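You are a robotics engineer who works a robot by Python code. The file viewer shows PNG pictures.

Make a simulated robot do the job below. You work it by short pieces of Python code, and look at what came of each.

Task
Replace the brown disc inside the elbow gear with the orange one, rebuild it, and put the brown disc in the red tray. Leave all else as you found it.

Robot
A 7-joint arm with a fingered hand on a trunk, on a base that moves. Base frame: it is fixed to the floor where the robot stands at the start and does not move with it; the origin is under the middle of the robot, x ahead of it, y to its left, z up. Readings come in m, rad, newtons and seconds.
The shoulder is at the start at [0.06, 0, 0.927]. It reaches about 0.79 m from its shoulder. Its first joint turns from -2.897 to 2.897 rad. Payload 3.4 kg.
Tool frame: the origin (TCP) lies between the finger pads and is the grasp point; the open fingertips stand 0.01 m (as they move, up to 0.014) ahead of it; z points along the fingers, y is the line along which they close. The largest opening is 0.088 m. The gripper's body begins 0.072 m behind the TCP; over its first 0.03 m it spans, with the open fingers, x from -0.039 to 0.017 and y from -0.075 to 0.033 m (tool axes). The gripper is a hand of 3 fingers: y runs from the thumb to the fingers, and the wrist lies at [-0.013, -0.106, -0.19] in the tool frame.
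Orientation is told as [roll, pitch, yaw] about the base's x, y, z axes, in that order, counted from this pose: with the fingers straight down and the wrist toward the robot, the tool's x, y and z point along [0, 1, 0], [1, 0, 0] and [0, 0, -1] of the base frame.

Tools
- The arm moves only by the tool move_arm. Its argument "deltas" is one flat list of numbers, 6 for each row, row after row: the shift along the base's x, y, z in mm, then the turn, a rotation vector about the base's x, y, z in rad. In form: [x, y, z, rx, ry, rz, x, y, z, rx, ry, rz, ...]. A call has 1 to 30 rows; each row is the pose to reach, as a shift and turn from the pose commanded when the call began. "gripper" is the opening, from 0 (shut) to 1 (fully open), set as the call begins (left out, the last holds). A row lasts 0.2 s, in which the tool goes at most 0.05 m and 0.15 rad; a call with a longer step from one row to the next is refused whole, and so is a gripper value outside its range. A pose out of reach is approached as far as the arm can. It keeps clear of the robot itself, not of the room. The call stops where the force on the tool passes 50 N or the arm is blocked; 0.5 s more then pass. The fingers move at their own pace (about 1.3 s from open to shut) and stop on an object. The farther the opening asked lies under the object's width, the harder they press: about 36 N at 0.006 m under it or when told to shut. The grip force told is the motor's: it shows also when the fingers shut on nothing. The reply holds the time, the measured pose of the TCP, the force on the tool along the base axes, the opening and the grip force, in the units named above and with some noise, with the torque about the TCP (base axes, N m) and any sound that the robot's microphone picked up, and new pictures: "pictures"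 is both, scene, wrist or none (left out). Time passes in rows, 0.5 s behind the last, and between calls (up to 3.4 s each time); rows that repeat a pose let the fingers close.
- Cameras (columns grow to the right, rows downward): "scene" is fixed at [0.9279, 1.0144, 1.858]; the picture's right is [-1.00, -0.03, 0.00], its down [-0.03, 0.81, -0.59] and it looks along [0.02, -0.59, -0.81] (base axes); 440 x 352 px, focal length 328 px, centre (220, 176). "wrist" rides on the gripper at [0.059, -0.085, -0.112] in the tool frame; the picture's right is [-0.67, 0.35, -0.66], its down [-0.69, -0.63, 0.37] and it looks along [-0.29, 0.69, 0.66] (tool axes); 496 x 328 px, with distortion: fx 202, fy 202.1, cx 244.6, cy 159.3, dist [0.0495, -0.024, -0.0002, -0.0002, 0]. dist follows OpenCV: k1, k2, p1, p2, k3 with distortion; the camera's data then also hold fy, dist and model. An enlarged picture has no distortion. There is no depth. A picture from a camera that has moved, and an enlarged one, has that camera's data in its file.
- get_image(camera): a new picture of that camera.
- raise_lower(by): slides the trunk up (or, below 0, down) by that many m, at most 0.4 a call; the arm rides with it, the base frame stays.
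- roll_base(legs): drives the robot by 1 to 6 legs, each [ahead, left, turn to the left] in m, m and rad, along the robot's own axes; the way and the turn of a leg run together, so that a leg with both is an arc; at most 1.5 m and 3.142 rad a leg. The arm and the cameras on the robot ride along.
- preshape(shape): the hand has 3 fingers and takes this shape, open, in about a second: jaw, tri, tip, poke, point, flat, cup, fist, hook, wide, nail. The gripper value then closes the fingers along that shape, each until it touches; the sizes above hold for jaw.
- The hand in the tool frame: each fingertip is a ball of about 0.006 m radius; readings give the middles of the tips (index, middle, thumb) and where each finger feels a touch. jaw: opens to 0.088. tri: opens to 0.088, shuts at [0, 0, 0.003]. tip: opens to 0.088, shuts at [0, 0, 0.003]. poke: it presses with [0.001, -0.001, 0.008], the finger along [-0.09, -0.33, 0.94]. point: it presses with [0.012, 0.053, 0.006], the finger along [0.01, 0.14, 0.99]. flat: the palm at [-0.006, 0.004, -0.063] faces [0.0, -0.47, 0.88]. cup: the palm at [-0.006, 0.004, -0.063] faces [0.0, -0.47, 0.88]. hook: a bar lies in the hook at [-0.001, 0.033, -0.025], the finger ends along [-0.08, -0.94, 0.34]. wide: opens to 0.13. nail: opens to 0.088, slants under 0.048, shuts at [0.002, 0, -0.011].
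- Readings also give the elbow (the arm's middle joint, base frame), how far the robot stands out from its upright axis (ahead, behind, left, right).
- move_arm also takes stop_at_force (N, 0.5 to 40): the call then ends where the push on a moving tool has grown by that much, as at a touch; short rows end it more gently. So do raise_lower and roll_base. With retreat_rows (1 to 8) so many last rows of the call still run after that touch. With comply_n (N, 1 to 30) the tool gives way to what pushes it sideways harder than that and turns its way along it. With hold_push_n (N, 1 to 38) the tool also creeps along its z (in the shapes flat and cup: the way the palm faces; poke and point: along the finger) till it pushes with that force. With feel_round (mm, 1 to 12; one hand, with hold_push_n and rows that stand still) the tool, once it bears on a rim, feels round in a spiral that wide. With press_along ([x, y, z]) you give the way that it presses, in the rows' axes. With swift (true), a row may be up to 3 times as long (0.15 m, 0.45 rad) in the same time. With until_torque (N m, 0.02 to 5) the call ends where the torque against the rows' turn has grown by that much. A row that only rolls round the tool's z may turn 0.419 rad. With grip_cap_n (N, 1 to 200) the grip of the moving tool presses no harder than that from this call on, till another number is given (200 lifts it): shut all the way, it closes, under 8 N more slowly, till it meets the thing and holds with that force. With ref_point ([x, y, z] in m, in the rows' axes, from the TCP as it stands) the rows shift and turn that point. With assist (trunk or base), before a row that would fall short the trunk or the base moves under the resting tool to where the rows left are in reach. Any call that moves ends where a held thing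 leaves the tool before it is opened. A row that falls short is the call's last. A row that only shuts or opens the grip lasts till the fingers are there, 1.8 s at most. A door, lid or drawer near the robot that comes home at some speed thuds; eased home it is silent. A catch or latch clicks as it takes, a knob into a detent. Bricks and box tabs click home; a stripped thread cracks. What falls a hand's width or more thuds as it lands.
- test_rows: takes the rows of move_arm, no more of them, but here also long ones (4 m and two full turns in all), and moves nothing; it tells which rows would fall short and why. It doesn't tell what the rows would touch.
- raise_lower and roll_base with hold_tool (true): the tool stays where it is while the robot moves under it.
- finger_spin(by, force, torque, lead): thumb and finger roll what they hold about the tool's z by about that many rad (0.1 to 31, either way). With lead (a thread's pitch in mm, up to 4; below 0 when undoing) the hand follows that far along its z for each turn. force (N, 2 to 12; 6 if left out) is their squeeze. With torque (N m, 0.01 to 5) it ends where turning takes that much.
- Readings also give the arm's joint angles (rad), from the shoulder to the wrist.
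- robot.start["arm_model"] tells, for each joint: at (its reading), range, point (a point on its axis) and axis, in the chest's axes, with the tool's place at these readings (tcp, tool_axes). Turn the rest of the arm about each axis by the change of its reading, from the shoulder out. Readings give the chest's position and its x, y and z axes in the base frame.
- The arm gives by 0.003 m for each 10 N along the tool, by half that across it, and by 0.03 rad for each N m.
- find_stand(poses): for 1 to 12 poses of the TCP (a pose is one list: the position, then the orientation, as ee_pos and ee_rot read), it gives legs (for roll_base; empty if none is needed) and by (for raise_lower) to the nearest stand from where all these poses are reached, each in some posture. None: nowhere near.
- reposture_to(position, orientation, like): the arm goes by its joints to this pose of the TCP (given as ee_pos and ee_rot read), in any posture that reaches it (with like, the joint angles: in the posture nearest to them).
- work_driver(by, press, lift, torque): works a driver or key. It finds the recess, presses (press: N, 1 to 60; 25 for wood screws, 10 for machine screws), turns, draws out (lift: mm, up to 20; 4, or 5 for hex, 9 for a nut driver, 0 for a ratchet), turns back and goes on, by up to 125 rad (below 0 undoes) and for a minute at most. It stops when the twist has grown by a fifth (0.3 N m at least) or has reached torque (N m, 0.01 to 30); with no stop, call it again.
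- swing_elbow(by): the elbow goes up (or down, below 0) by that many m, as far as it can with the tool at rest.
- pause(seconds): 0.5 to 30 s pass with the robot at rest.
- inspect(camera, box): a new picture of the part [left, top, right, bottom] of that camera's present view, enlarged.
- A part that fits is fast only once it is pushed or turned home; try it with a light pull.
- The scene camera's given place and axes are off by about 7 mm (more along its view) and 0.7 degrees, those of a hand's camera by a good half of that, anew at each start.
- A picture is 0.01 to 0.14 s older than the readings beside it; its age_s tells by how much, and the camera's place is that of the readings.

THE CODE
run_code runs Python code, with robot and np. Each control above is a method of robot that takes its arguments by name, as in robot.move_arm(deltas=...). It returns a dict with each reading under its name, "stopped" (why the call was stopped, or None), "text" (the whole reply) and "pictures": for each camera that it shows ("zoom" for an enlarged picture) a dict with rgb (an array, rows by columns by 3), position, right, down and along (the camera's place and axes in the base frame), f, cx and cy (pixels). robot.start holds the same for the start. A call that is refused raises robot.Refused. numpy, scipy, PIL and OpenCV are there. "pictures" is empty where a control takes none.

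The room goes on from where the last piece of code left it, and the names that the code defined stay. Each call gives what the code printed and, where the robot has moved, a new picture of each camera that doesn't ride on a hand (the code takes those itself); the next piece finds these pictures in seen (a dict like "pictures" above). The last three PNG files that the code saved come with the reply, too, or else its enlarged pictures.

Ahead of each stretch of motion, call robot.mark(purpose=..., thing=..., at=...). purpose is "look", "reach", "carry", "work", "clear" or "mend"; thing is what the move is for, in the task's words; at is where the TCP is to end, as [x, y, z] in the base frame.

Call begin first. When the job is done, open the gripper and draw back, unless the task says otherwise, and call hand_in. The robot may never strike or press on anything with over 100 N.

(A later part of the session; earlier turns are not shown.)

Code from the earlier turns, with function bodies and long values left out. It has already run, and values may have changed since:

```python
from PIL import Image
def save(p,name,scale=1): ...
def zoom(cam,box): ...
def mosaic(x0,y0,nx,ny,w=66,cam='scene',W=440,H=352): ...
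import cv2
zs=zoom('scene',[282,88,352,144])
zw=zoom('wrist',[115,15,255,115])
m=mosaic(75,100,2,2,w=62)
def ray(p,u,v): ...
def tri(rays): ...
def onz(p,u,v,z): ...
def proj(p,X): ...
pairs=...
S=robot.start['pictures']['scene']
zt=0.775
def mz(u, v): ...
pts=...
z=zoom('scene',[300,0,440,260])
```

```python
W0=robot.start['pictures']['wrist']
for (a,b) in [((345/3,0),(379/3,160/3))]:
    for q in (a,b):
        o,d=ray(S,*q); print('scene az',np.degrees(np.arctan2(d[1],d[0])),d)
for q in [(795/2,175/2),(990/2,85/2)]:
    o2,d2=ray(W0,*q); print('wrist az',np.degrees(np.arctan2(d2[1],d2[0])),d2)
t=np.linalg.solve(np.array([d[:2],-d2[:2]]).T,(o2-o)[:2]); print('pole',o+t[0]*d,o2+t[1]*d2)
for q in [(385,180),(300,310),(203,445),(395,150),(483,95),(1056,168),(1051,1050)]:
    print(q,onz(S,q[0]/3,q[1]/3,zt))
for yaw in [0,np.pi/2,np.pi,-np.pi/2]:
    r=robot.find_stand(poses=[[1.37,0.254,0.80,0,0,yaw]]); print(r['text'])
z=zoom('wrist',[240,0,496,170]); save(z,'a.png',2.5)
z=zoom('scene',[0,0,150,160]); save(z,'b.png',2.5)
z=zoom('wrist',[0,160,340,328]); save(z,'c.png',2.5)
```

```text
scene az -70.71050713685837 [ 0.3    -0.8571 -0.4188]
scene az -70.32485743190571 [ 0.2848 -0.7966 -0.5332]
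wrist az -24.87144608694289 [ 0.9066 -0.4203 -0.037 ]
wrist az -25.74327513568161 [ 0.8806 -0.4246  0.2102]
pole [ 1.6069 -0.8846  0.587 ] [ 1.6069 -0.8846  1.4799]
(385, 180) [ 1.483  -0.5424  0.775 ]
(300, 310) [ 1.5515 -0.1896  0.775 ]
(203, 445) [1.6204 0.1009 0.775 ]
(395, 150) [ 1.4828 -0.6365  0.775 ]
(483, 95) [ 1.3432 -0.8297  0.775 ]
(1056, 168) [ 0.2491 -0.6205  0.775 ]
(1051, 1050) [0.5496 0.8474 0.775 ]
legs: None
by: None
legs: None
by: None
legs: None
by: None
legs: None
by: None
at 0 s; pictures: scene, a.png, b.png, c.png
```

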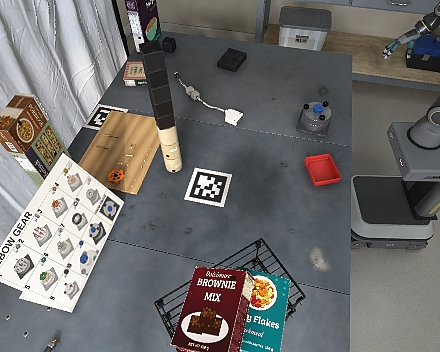

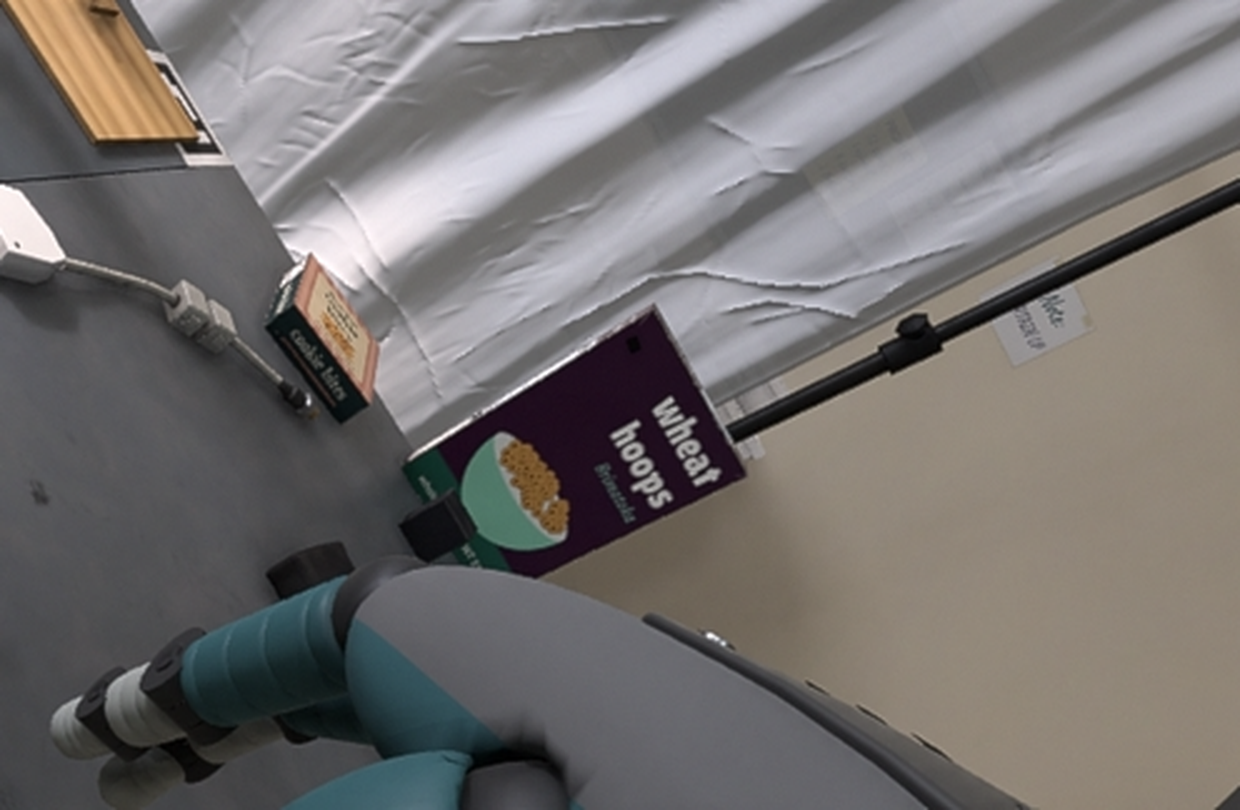

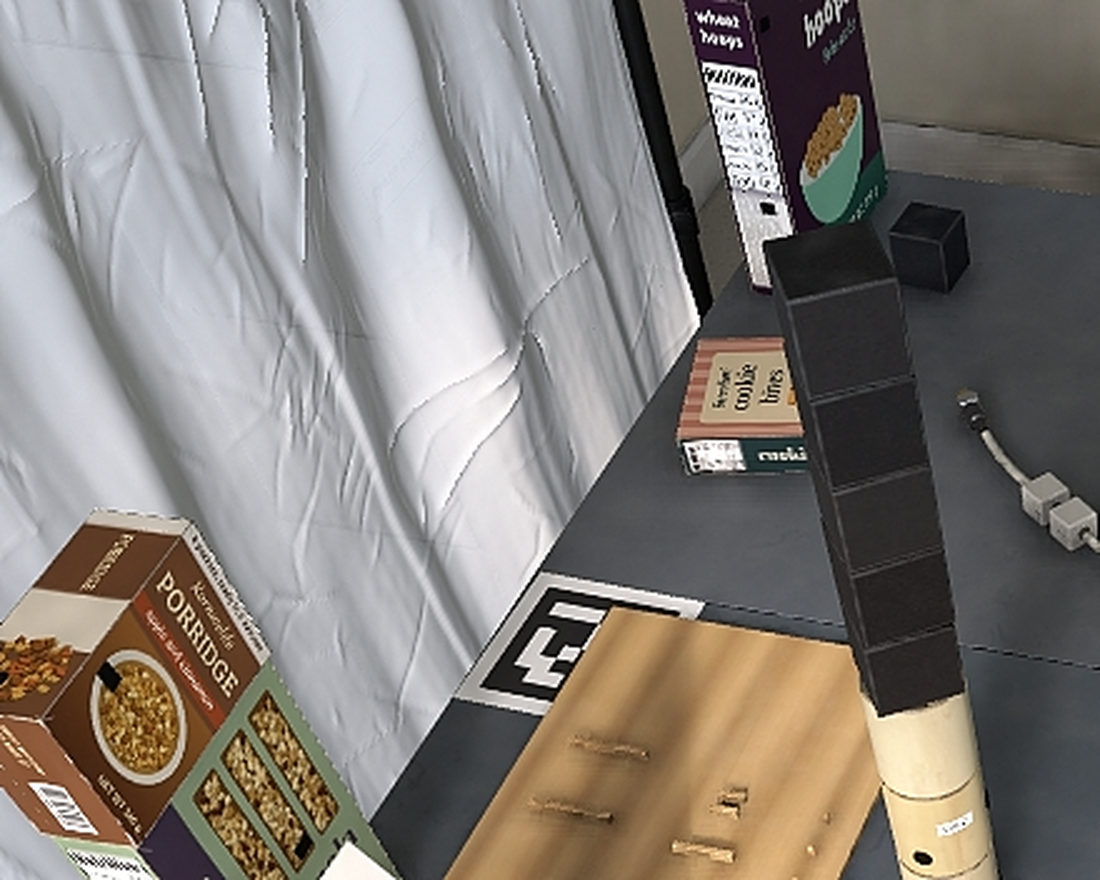

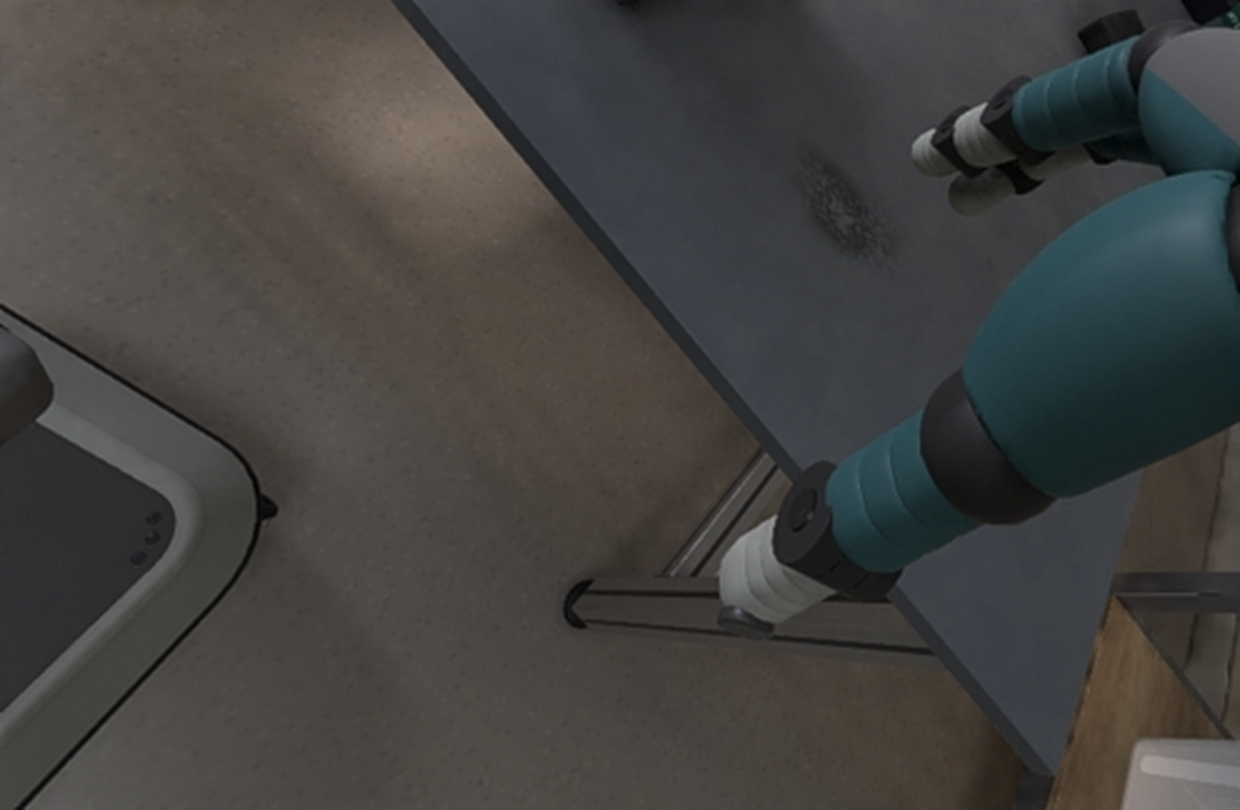

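```python
zb=zoom('wrist',[240,0,496,170])
print(tri([ray(S,*mz(388,110)),ray(zb,197/2.5,139/2.5)]))
for x in [0.8,0.9,1.0,1.05,1.1,1.15,1.2,1.3]:
    for pitch in [0,-0.5,-1.0]:
        r=robot.find_stand(poses=[[x,0.254,0.80,0,pitch,0]]); print(x,pitch,r['text'].replace('\n',' ')[:200])
```

```text
(array([ 1.4793, -0.1305,  0.777 ]), [np.float64(0.007001893182656907), np.float64(0.007001893182657218)])
0.8 0 legs: [[0.225, 0.075, 0.0]] by: 0.1
0.8 -0.5 legs: [[0.15, 0.075, 0.0]] by: 0.0
0.8 -1.0 legs: [[0.15, 0.0, 0.0]] by: 0.0
0.9 0 legs: [[0.375, 0.075, 0.0]] by: -0.1
0.9 -0.5 legs: [[0.225, 0.15, 0.0]] by: -0.1
0.9 -1.0 legs: [[0.225, 0.075, 0.0]] by: -0.1
1.0 0 legs: [[0.45, 0.15, 0.0]] by: -0.1
1.0 -0.5 legs: [[0.375, 0.0, 0.0]] by: -0.1
1.0 -1.0 legs: [[0.3, 0.075, 0.0]] by: -0.1
1.05 0 legs: [[0.45, 0.225, 0.0]] by: -0.1
1.05 -0.5 legs: [[0.375, 0.15, 0.0]] by: -0.1
1.05 -1.0 legs: [[0.375, 0.075, 0.0]] by: -0.1
1.1 0 legs: [[0.525, 0.45, 0.0]] by: 0.1
1.1 -0.5 legs: [[0.45, 0.15, 0.0]] by: -0.1
1.1 -1.0 legs: [[0.375, 0.15, 0.0]] by: -0.1
1.15 0 legs: [[0.525, 0.45, 0.0]] by: 0.1
1.15 -0.5 legs: [[0.45, 0.225, 0.0]] by: -0.1
1.15 -1.0 legs: [[0.45, 0.15, 0.0]] by: -0.1
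1.2 0 legs: None by: None
1.2 -0.5 legs: [[0.525, 0.45, 0.0]] by: 0.1
1.2 -1.0 legs: [[0.45, 0.225, 0.0]] by: -0.1
1.3 0 legs: None by: None
1.3 -0.5 legs: None by: None
1.3 -1.0 legs: None by: None
at 0 s; pictures: scene, 027_zoom.png
```

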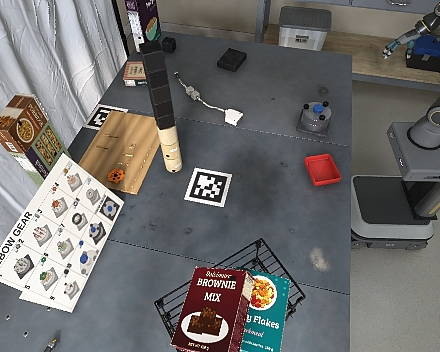

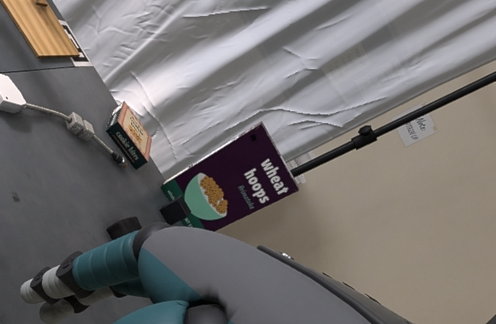

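```python
z=zoom('scene',[335,85,440,255]); save(z,'a.png',3); zr=z
print({a:b for a,b in z.items() if a!='rgb'})
z=zoom('scene',[0,240,140,352]); save(z,'b.png',2.5)
z=zoom('scene',[140,220,360,352]); save(z,'c.png',2.5)
```

```text
{'position': array([0.9279, 1.0144, 1.858 ]), 'right': array([-0.9994, -0.0333,  0.    ]), 'down': array([-0.027 ,  0.8083, -0.5881]), 'along': array([ 0.0196, -0.5878, -0.8088]), 'f': 680.0, 'cx': -15.5, 'cy': 188.4, 'age_s': 0.037}
at 0 s; pictures: a.png, b.png, c.png
```

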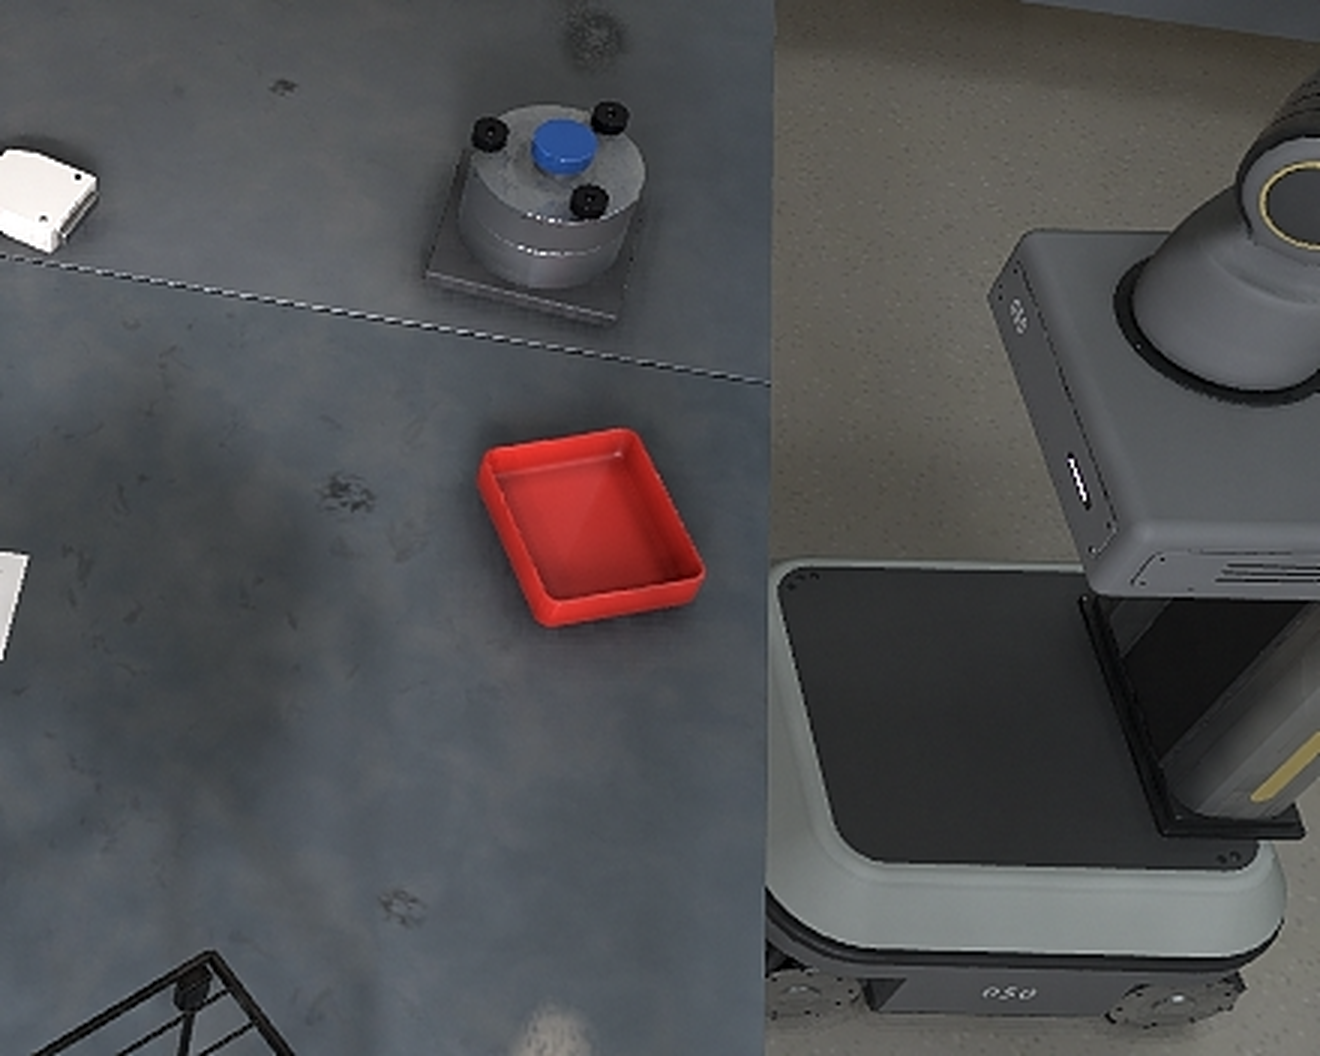

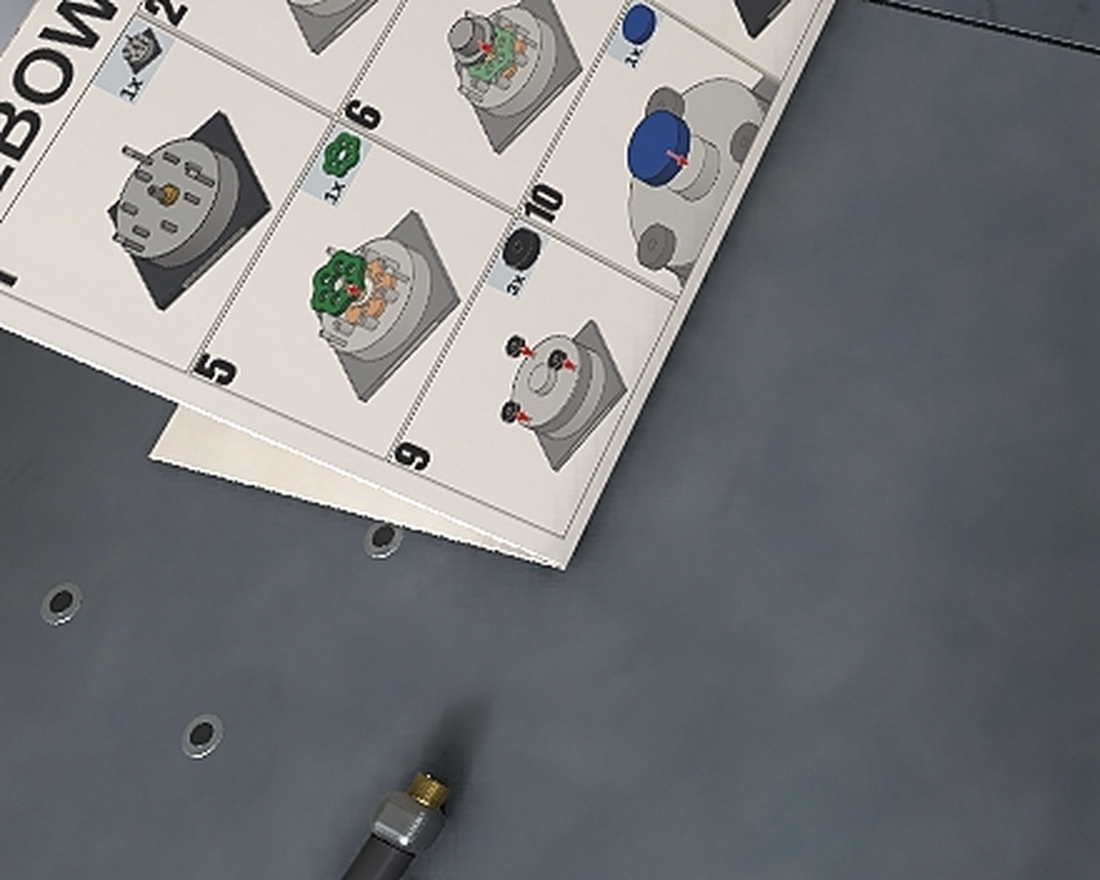

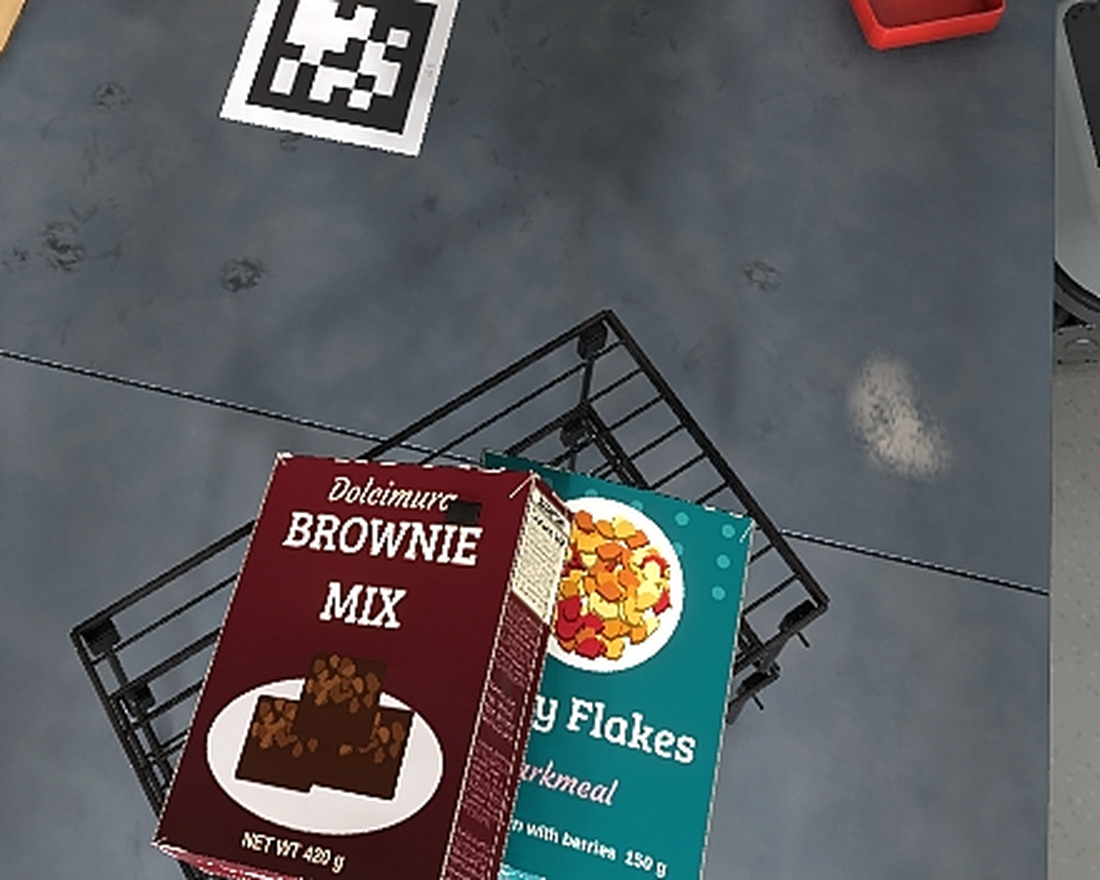

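```python
def sym(p,a,b):
    # two points symmetric in y about 0, same x,z
    best=None
    for zz in np.arange(0.0,1.0,0.002):
        A=onz(p,a[0]/3,a[1]/3,zz);B=onz(p,b[0]/3,b[1]/3,zz)
        e=abs(A[1]+B[1])
        if best is None or e<best[0]: best=(e,A,B)
    return best
print('col foot',sym(zr,(1082,597),(1165,835)))
print('deck front',sym(zr,(778,570),(850,860)))
print('chest top front',sym(zr,(1025,235),(1122,525)))
print('chest bottom front',sym(zr,(990,295),(1092,592)))
for zz in (0.26,0.3,0.34): print(onz(zr,1180/3,805/3,zz),onz(zr,1160/3,775/3,zz),onz(zr,1300/3,835/3,zz))
```

```text
col foot (np.float64(0.00020765908624253981), array([-0.0977, -0.1264,  0.286 ]), array([-0.096 ,  0.1267,  0.286 ]))
deck front (np.float64(0.001088757864301626), array([ 0.1773, -0.1559,  0.276 ]), array([0.1783, 0.1548, 0.276 ]))
chest top front (np.float64(0.0015119174906024213), array([ 0.1416, -0.1409,  0.738 ]), array([0.1519, 0.1394, 0.738 ]))
chest bottom front (np.float64(0.0016745855209446825), array([ 0.1389, -0.1445,  0.668 ]), array([0.1431, 0.1461, 0.668 ]))
[-0.1359  0.081   0.26  ] [-0.1277  0.0505  0.26  ] [-0.2322  0.108   0.26  ]
[-0.1093  0.1044  0.3   ] [-0.1013  0.0746  0.3   ] [-0.2032  0.1307  0.3   ]
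[-0.0826  0.1277  0.34  ] [-0.0749  0.0987  0.34  ] [-0.1741  0.1534  0.34  ]
at 0 s; pictures: none, as the robot has not moved
```

```python
zb2=zoom('scene',[0,0,150,160])
for q in [(683,185),(728,135),(886,152),(1095,195)]:
    P_=onz(zb2,q[0]/2.5,q[1]/2.5,0); print(q,P_,'d',0.98*P_[0]-0.2*P_[1],'t',0.2*P_[0]+0.98*P_[1])
tests={'far side':[1.5,0.2,0.85,0,0,np.pi],'far side2':[1.37,0.254,0.82,0,0,np.pi-0.2],'left far':[0.6,1.6,0.9,0,0,0],'left far2':[0.6,2.4,0.9,0,0,0],'behind':[-1.5,0,0.9,0,0,np.pi],'behind2':[-2.2,0,0.9,0,0,np.pi],
'lean':[1.35,0.258,0.80,0,-0.8,-0.2],'lean2':[1.3,0.268,0.80,0,-0.8,-0.2],'lean3':[1.27,0.274,0.80,0,-0.8,-0.2],'lean4':[1.24,0.28,0.80,0,-0.8,-0.2]}
for k,v in tests.items():
    print(k,robot.find_stand(poses=[v])['text'].replace('\n',' '))
```

```text
(683, 185) [ 2.0111 -2.1003  0.    ] d 2.390927233310213 t -1.6560748087400325
(728, 135) [ 1.9604 -2.2748  0.    ] d 2.376175809058363 t -1.837241041665891
(886, 152) [ 1.65   -2.2252  0.    ] d 2.0620080947962163 t -1.850743075702947
(1095, 195) [ 1.244  -2.0925  0.    ] d 1.6376288924489937 t -1.8018512104225637
far side legs: None by: None
far side2 legs: None by: None
left far legs: [[0.3, 1.2, 0.0]] by: 0.0
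left far2 legs: None by: None
behind legs: [[-1.2, -0.375, 0.0]] by: 0.1
behind2 legs: None by: None
lean legs: None by: None
lean2 legs: None by: None
lean3 legs: [[0.525, 0.45, 0.0]] by: 0.1
lean4 legs: [[0.525, 0.45, 0.0]] by: 0.1
at 0 s; pictures: scene, 056_zoom.png
```

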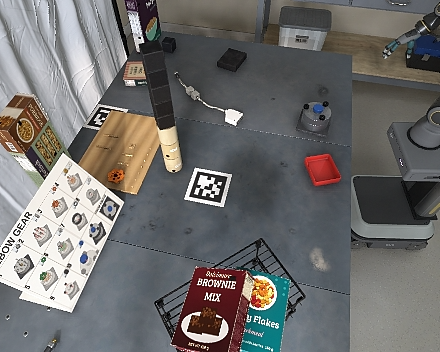

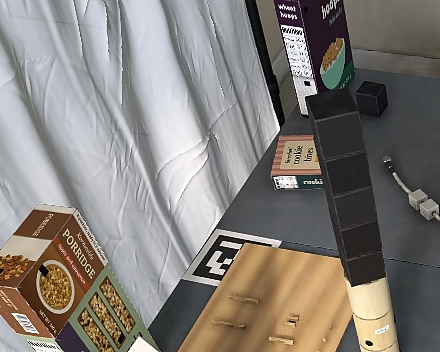

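```python
def topview(p,x0,y0,size,z,n=900,rot=0.0):
    # orthographic resample of plane z, centred (x0,y0); image up = +x (rotated by rot), image left = +y
    s=(np.arange(n)-n/2+.5)/n*size
    U,V=np.meshgrid(s,s)
    a=-V;b=-U
    X=x0+a*np.cos(rot)-b*np.sin(rot);Y=y0+a*np.sin(rot)+b*np.cos(rot)
    uv=proj(p,np.stack([X.ravel(),Y.ravel(),np.full(X.size,z)],1)).reshape(n,n,2).astype(np.float32)
    return cv2.remap(np.asarray(p['rgb']),uv[...,0]-0.5*PXO,uv[...,1]-0.5*PXO,cv2.INTER_CUBIC)
PXO=0
def grid(img,size,step=0.01):
    img=img.copy();n=img.shape[0]
    k=int(size/2/step)
    for i in range(-k,k+1):
        for j in range(-k,k+1):
            c=(int(round(n/2+i*step/size*n)),int(round(n/2+j*step/size*n)))
            cv2.circle(img,c,3 if (i==0 and j==0) else 1,(0,255,255) if (i or j) else (255,0,255),-1)
    return img
zo=zoom('scene',[82,147,152,203]); save(zo,'a.png',2.5)
Image.fromarray(grid(topview(zo,1.37,0.254,0.2,0.799,rot=-0.2),0.2)).save('b.png')
AM=robot.start['arm_model']
from scipy.spatial.transform import Rotation as Rot
def fk(q,all=False):
    T=np.eye(4);pts=[]
    for i in range(7):
        a=np.array(AM['axis'][i]);a=a/np.linalg.norm(a);p=np.array(AM['point'][i])
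        pts.append((T@np.r_[p,1])[:3])
        R=Rot.from_rotvec(a*(q[i]-AM['at'][i])).as_matrix()
        M=np.eye(4);M[:3,:3]=R;M[:3,3]=p-R@p;T=T@M
    tcp=(T@np.r_[AM['tcp'],1])[:3]
    R=T[:3,:3]@np.array(AM['tool_axes']).T
    return (tcp,R,pts) if all else (tcp,R)
print(fk(np.zeros(7),True))
```

```text
(array([0.0913, 0.0123, 0.7866]), array([[-0.0001, -0.7981,  0.6026],
       [ 1.    , -0.0002, -0.0002],
       [ 0.0003,  0.6026,  0.7981]]), [array([ 0.0607, -0.0002, -0.1532]), array([ 0.0609, -0.0003,  0.0003]), array([ 0.061 , -0.0003,  0.0784]), array([ 0.0954, -0.0003,  0.2606]), array([ 0.0612, -0.0003,  0.3601]), array([ 0.0615, -0.0004,  0.5713]), array([ 0.0616, -0.0004,  0.6412])])
at 0 s; pictures: a.png, b.png
```

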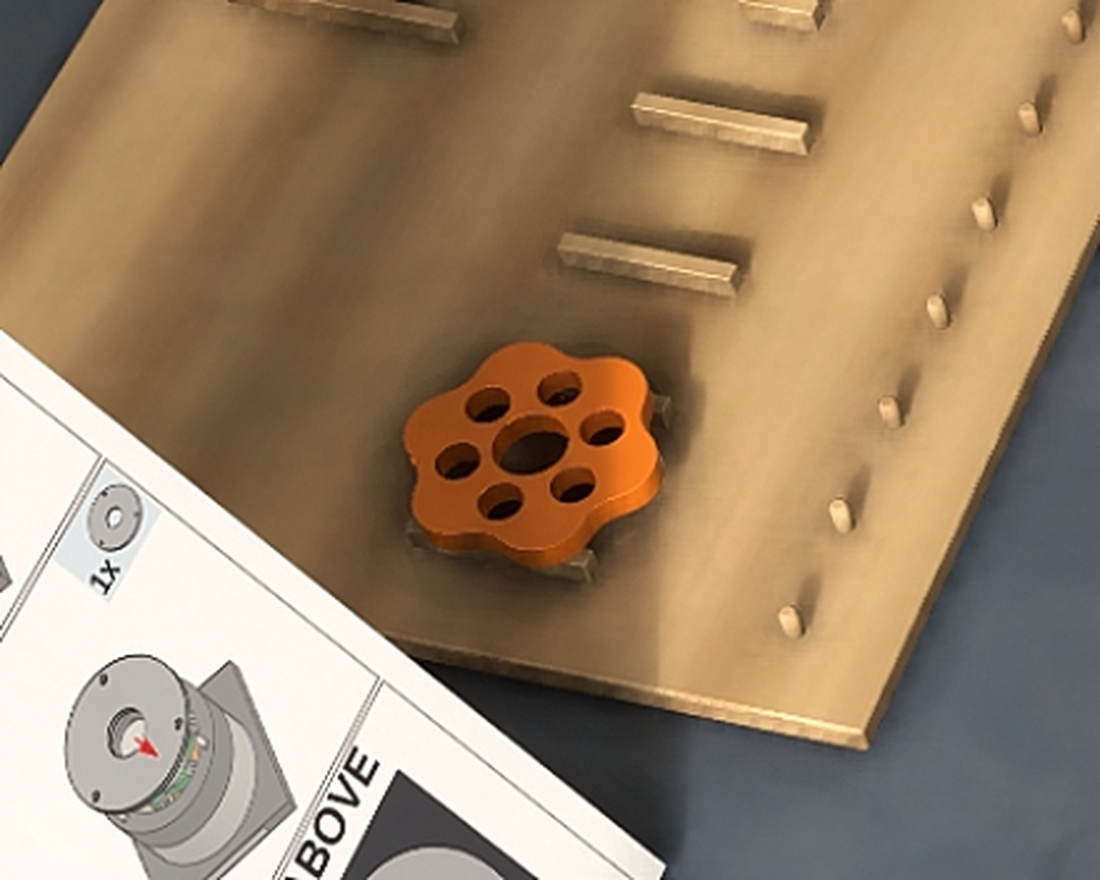

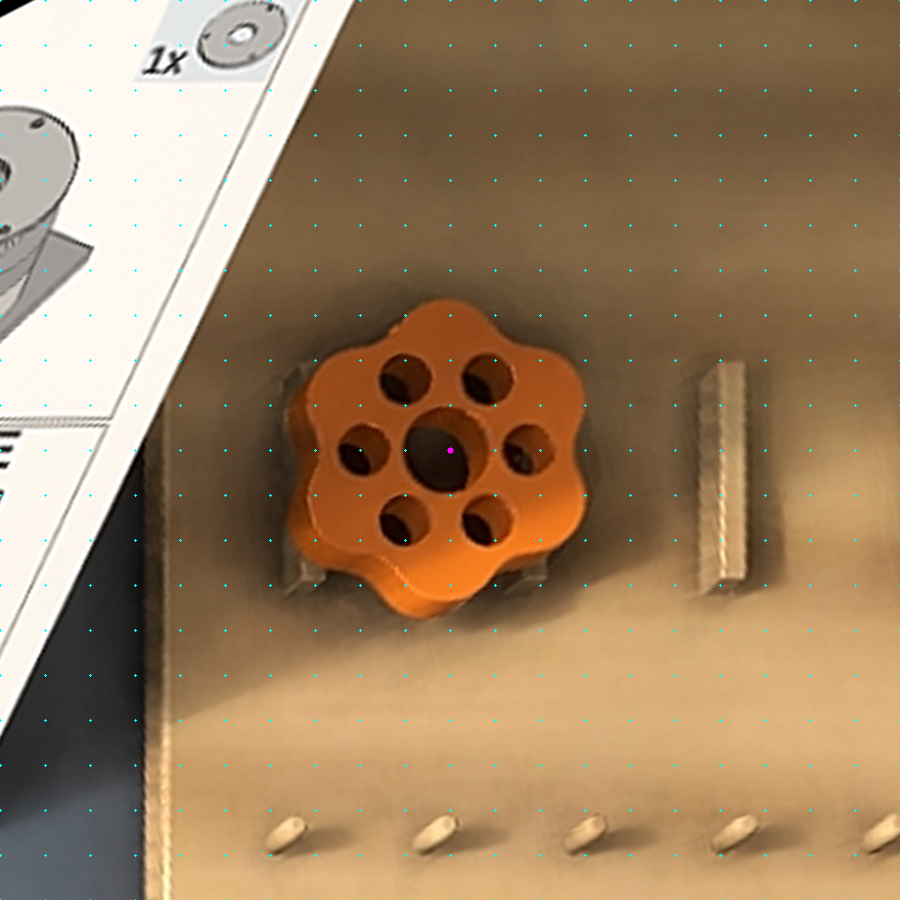

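```python
R0=np.array([[0,1,0],[1,0,0],[0,0,-1]],float).T
def Rof(rpy): return Rot.from_euler('xyz',rpy).as_matrix()@R0
def rpyof(R): return Rot.from_matrix(R@R0.T).as_euler('xyz')
LOG=[]
def show(r,keys=('time','ee_pos','ee_rot','force','torque','grip_width','finger_force','stopped')):
    global last
    last=r; LOG.append({k:v for k,v in r.items() if k!='pictures'})
    print(' | '.join(f"{k}: {r.get(k)}" for k in keys))
    extra=[l for l in r['text'].split('\n') if not any(l.startswith(k) for k in ('time','ee_pos','ee_rot','force:','torque','grip_width','finger_force','shape','fingertips','joint angles','elbow','trunk travel','robot x','stands out','chest'))]
    if extra: print('   ',extra)
PICS={}
PICS['w0']=W0; PICS['w0_gear']=zw; PICS['w0_far']=zb
for q in [(0,0),(59,52),(207,222)]:
    print(onz(W0,*q,0.775))
g=robot.get_image(camera='wrist'); print(g.keys(),g['text'])
print('tower top',[ (z_,proj(S,[1.147,0.181,z_])) for z_ in (1.2,1.3,1.35)])
robot.mark(purpose='reach',thing='orange disc',at=[0.34,0.24,1.168])
r=robot.raise_lower(by=0.15); show(r); print(r['chest position'],r['trunk travel left (down, up)'])
PICS['w1']=robot.get_image(camera='wrist')['pictures']['wrist']; PICS['w1_gear']=zoom('wrist',[130,30,270,130])
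zr1=zoom('scene',[345,95,440,235]); save(zr1,'a.png',3)
r=robot.roll_base(legs=[[0.115,0.53,-0.2]]); show(r); print(r['robot x, y, heading'],r['chest position'],r['chest axes'])
PICS['w2']=robot.get_image(camera='wrist')['pictures']['wrist']; save(PICS['w2'],'b.png',2.5)
zr2=zoom('scene',[330,220,440,352]); save(zr2,'c.png',3)
```

```text
[0.3684 0.1473 0.775 ]
[0.372  0.0478 0.775 ]
[ 0.308 -0.323  0.775]
dict_keys(['stopped', 'text', 'taken', 'pictures']) taken
tower top [(1.2, array([[158.8172,  82.3832]])), (1.3, array([[153.5833,  53.9479]])), (1.35, array([[150.6156,  37.8244]]))]
time: 2.3 | ee_pos: [0.2206, -0.2345, 1.1671] | ee_rot: [0.001, -0.001, 0.0] | force: [-0.1, -0.1, -0.3] | torque: [-0.01, -0.01, -0.02] | grip_width: 0.0874 | finger_force: 0.1 | stopped: None
[-0.0012, -0.0003, 1.0771] [-0.55, 0.04]
time: 5.5 | ee_pos: [0.336, 0.2398, 1.1665] | ee_rot: [0.0, -0.001, -0.203] | force: [-1.4, -0.5, -0.2] | torque: [0.0, 0.02, 0.01] | grip_width: 0.0874 | finger_force: 0.0 | stopped: None
[0.1675, 0.5154, -0.204] [0.1646, 0.5147, 1.0769] [[0.9797, -0.2003, 0.001], [0.2003, 0.9797, 0.0001], [-0.001, 0.0001, 1.0]]
at 6 s; pictures: scene, a.png, b.png, c.png
```

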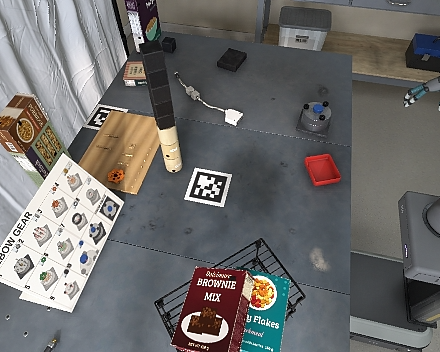

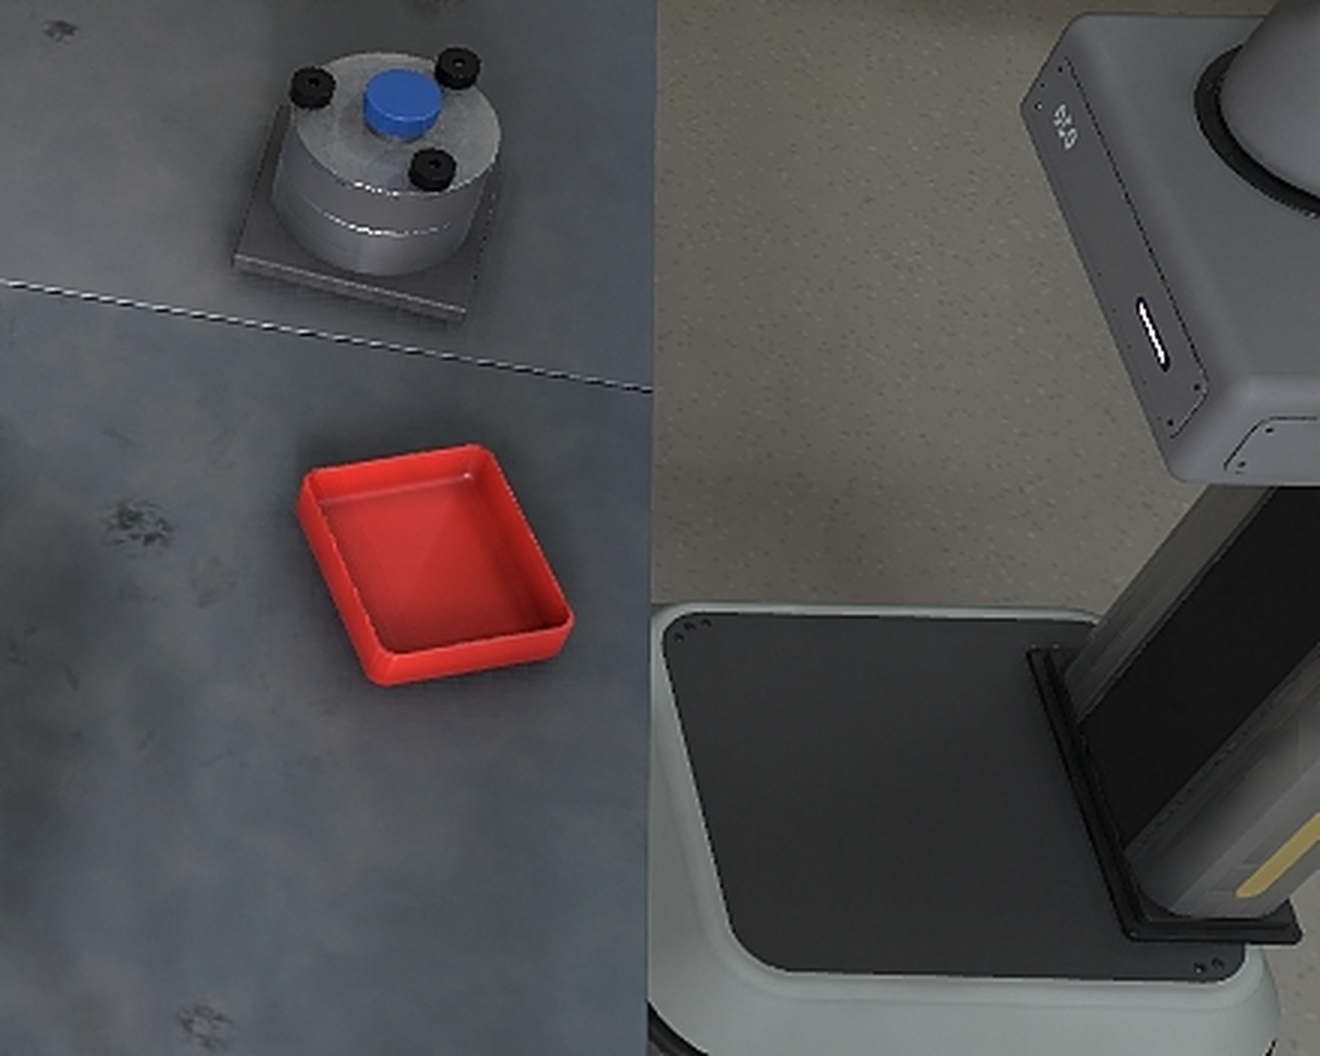

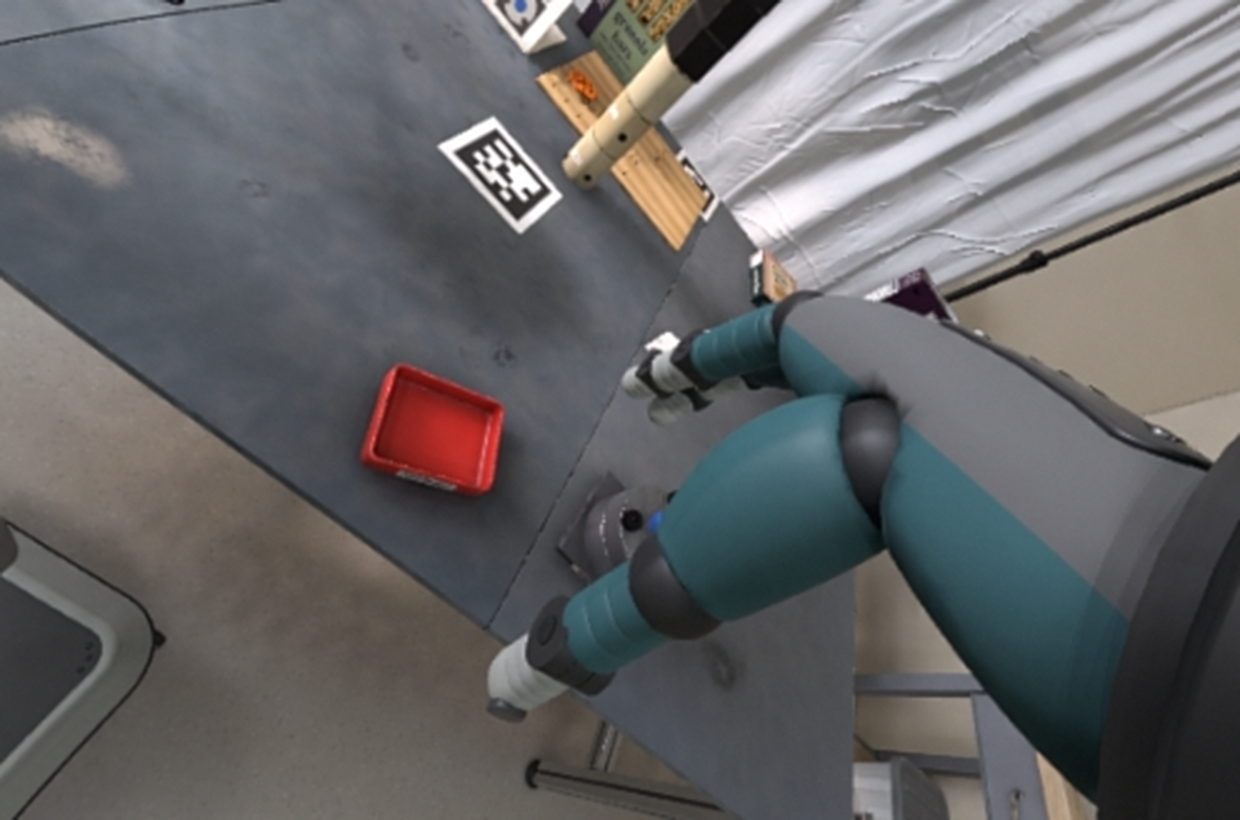

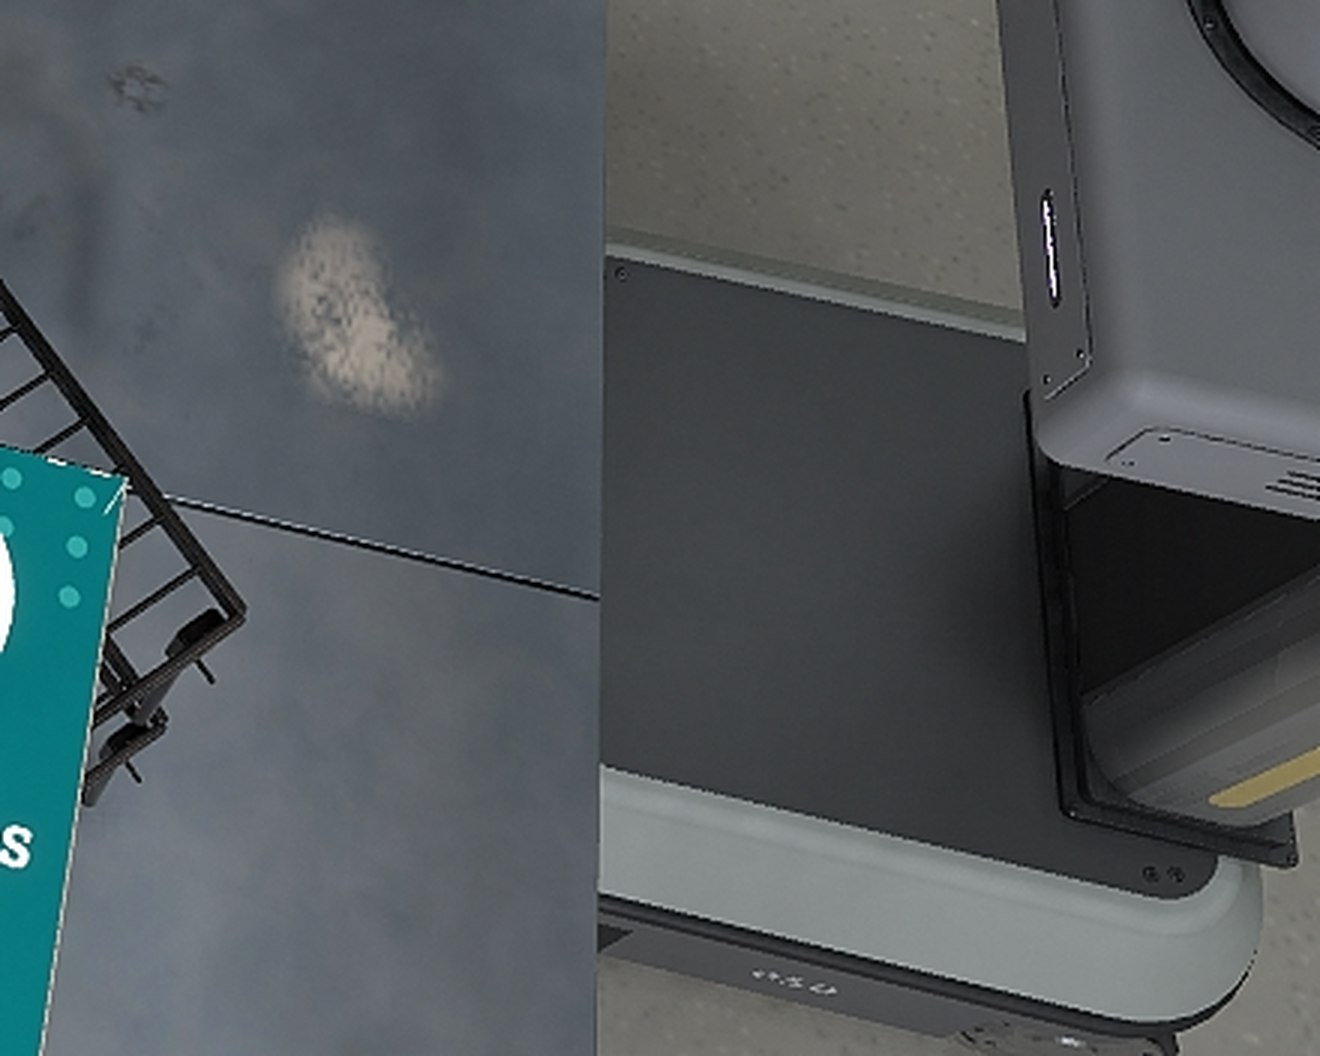

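```python
PICS['w2_far']=zoom('wrist',[165,0,305,105]); save(PICS['w2_far'],'a.png',2.5)
PICS['w2_tray']=zoom('wrist',[135,135,285,260]); save(PICS['w2_tray'],'b.png',2.5)
PICS['s_tag']=zoom('scene',[130,135,240,215]); save(PICS['s_tag'],'c.png',2.5)
for k in ('w2_far','w2_tray','s_tag'): print({a:b for a,b in PICS[k].items() if a!='rgb'},PICS[k]['rgb'].shape)
```

```text
{'position': array([0.2641, 0.3155, 1.2806]), 'right': array([ 0.2058, -0.7253,  0.657 ]), 'down': array([-0.7532, -0.5459, -0.3667]), 'along': array([ 0.6247, -0.4195, -0.6587]), 'f': 641.3, 'cx': 277.7, 'cy': 494.6, 'age_s': 0.028} (324, 496, 3)
{'position': array([0.2641, 0.3155, 1.2806]), 'right': array([ 0.2058, -0.7253,  0.657 ]), 'down': array([-0.7532, -0.5459, -0.3667]), 'along': array([ 0.6247, -0.4195, -0.6587]), 'f': 529.4, 'cx': 336.9, 'cy': 63.4, 'age_s': 0.028} (324, 496, 3)
{'position': array([0.9279, 1.0144, 1.858 ]), 'right': array([-0.9994, -0.0333,  0.    ]), 'down': array([-0.027 ,  0.8083, -0.5881]), 'along': array([ 0.0196, -0.5878, -0.8088]), 'f': 1313.7, 'cx': 360.0, 'cy': 180.0, 'age_s': 0.031} (352, 440, 3)
at 6 s; pictures: a.png, b.png, c.png
```

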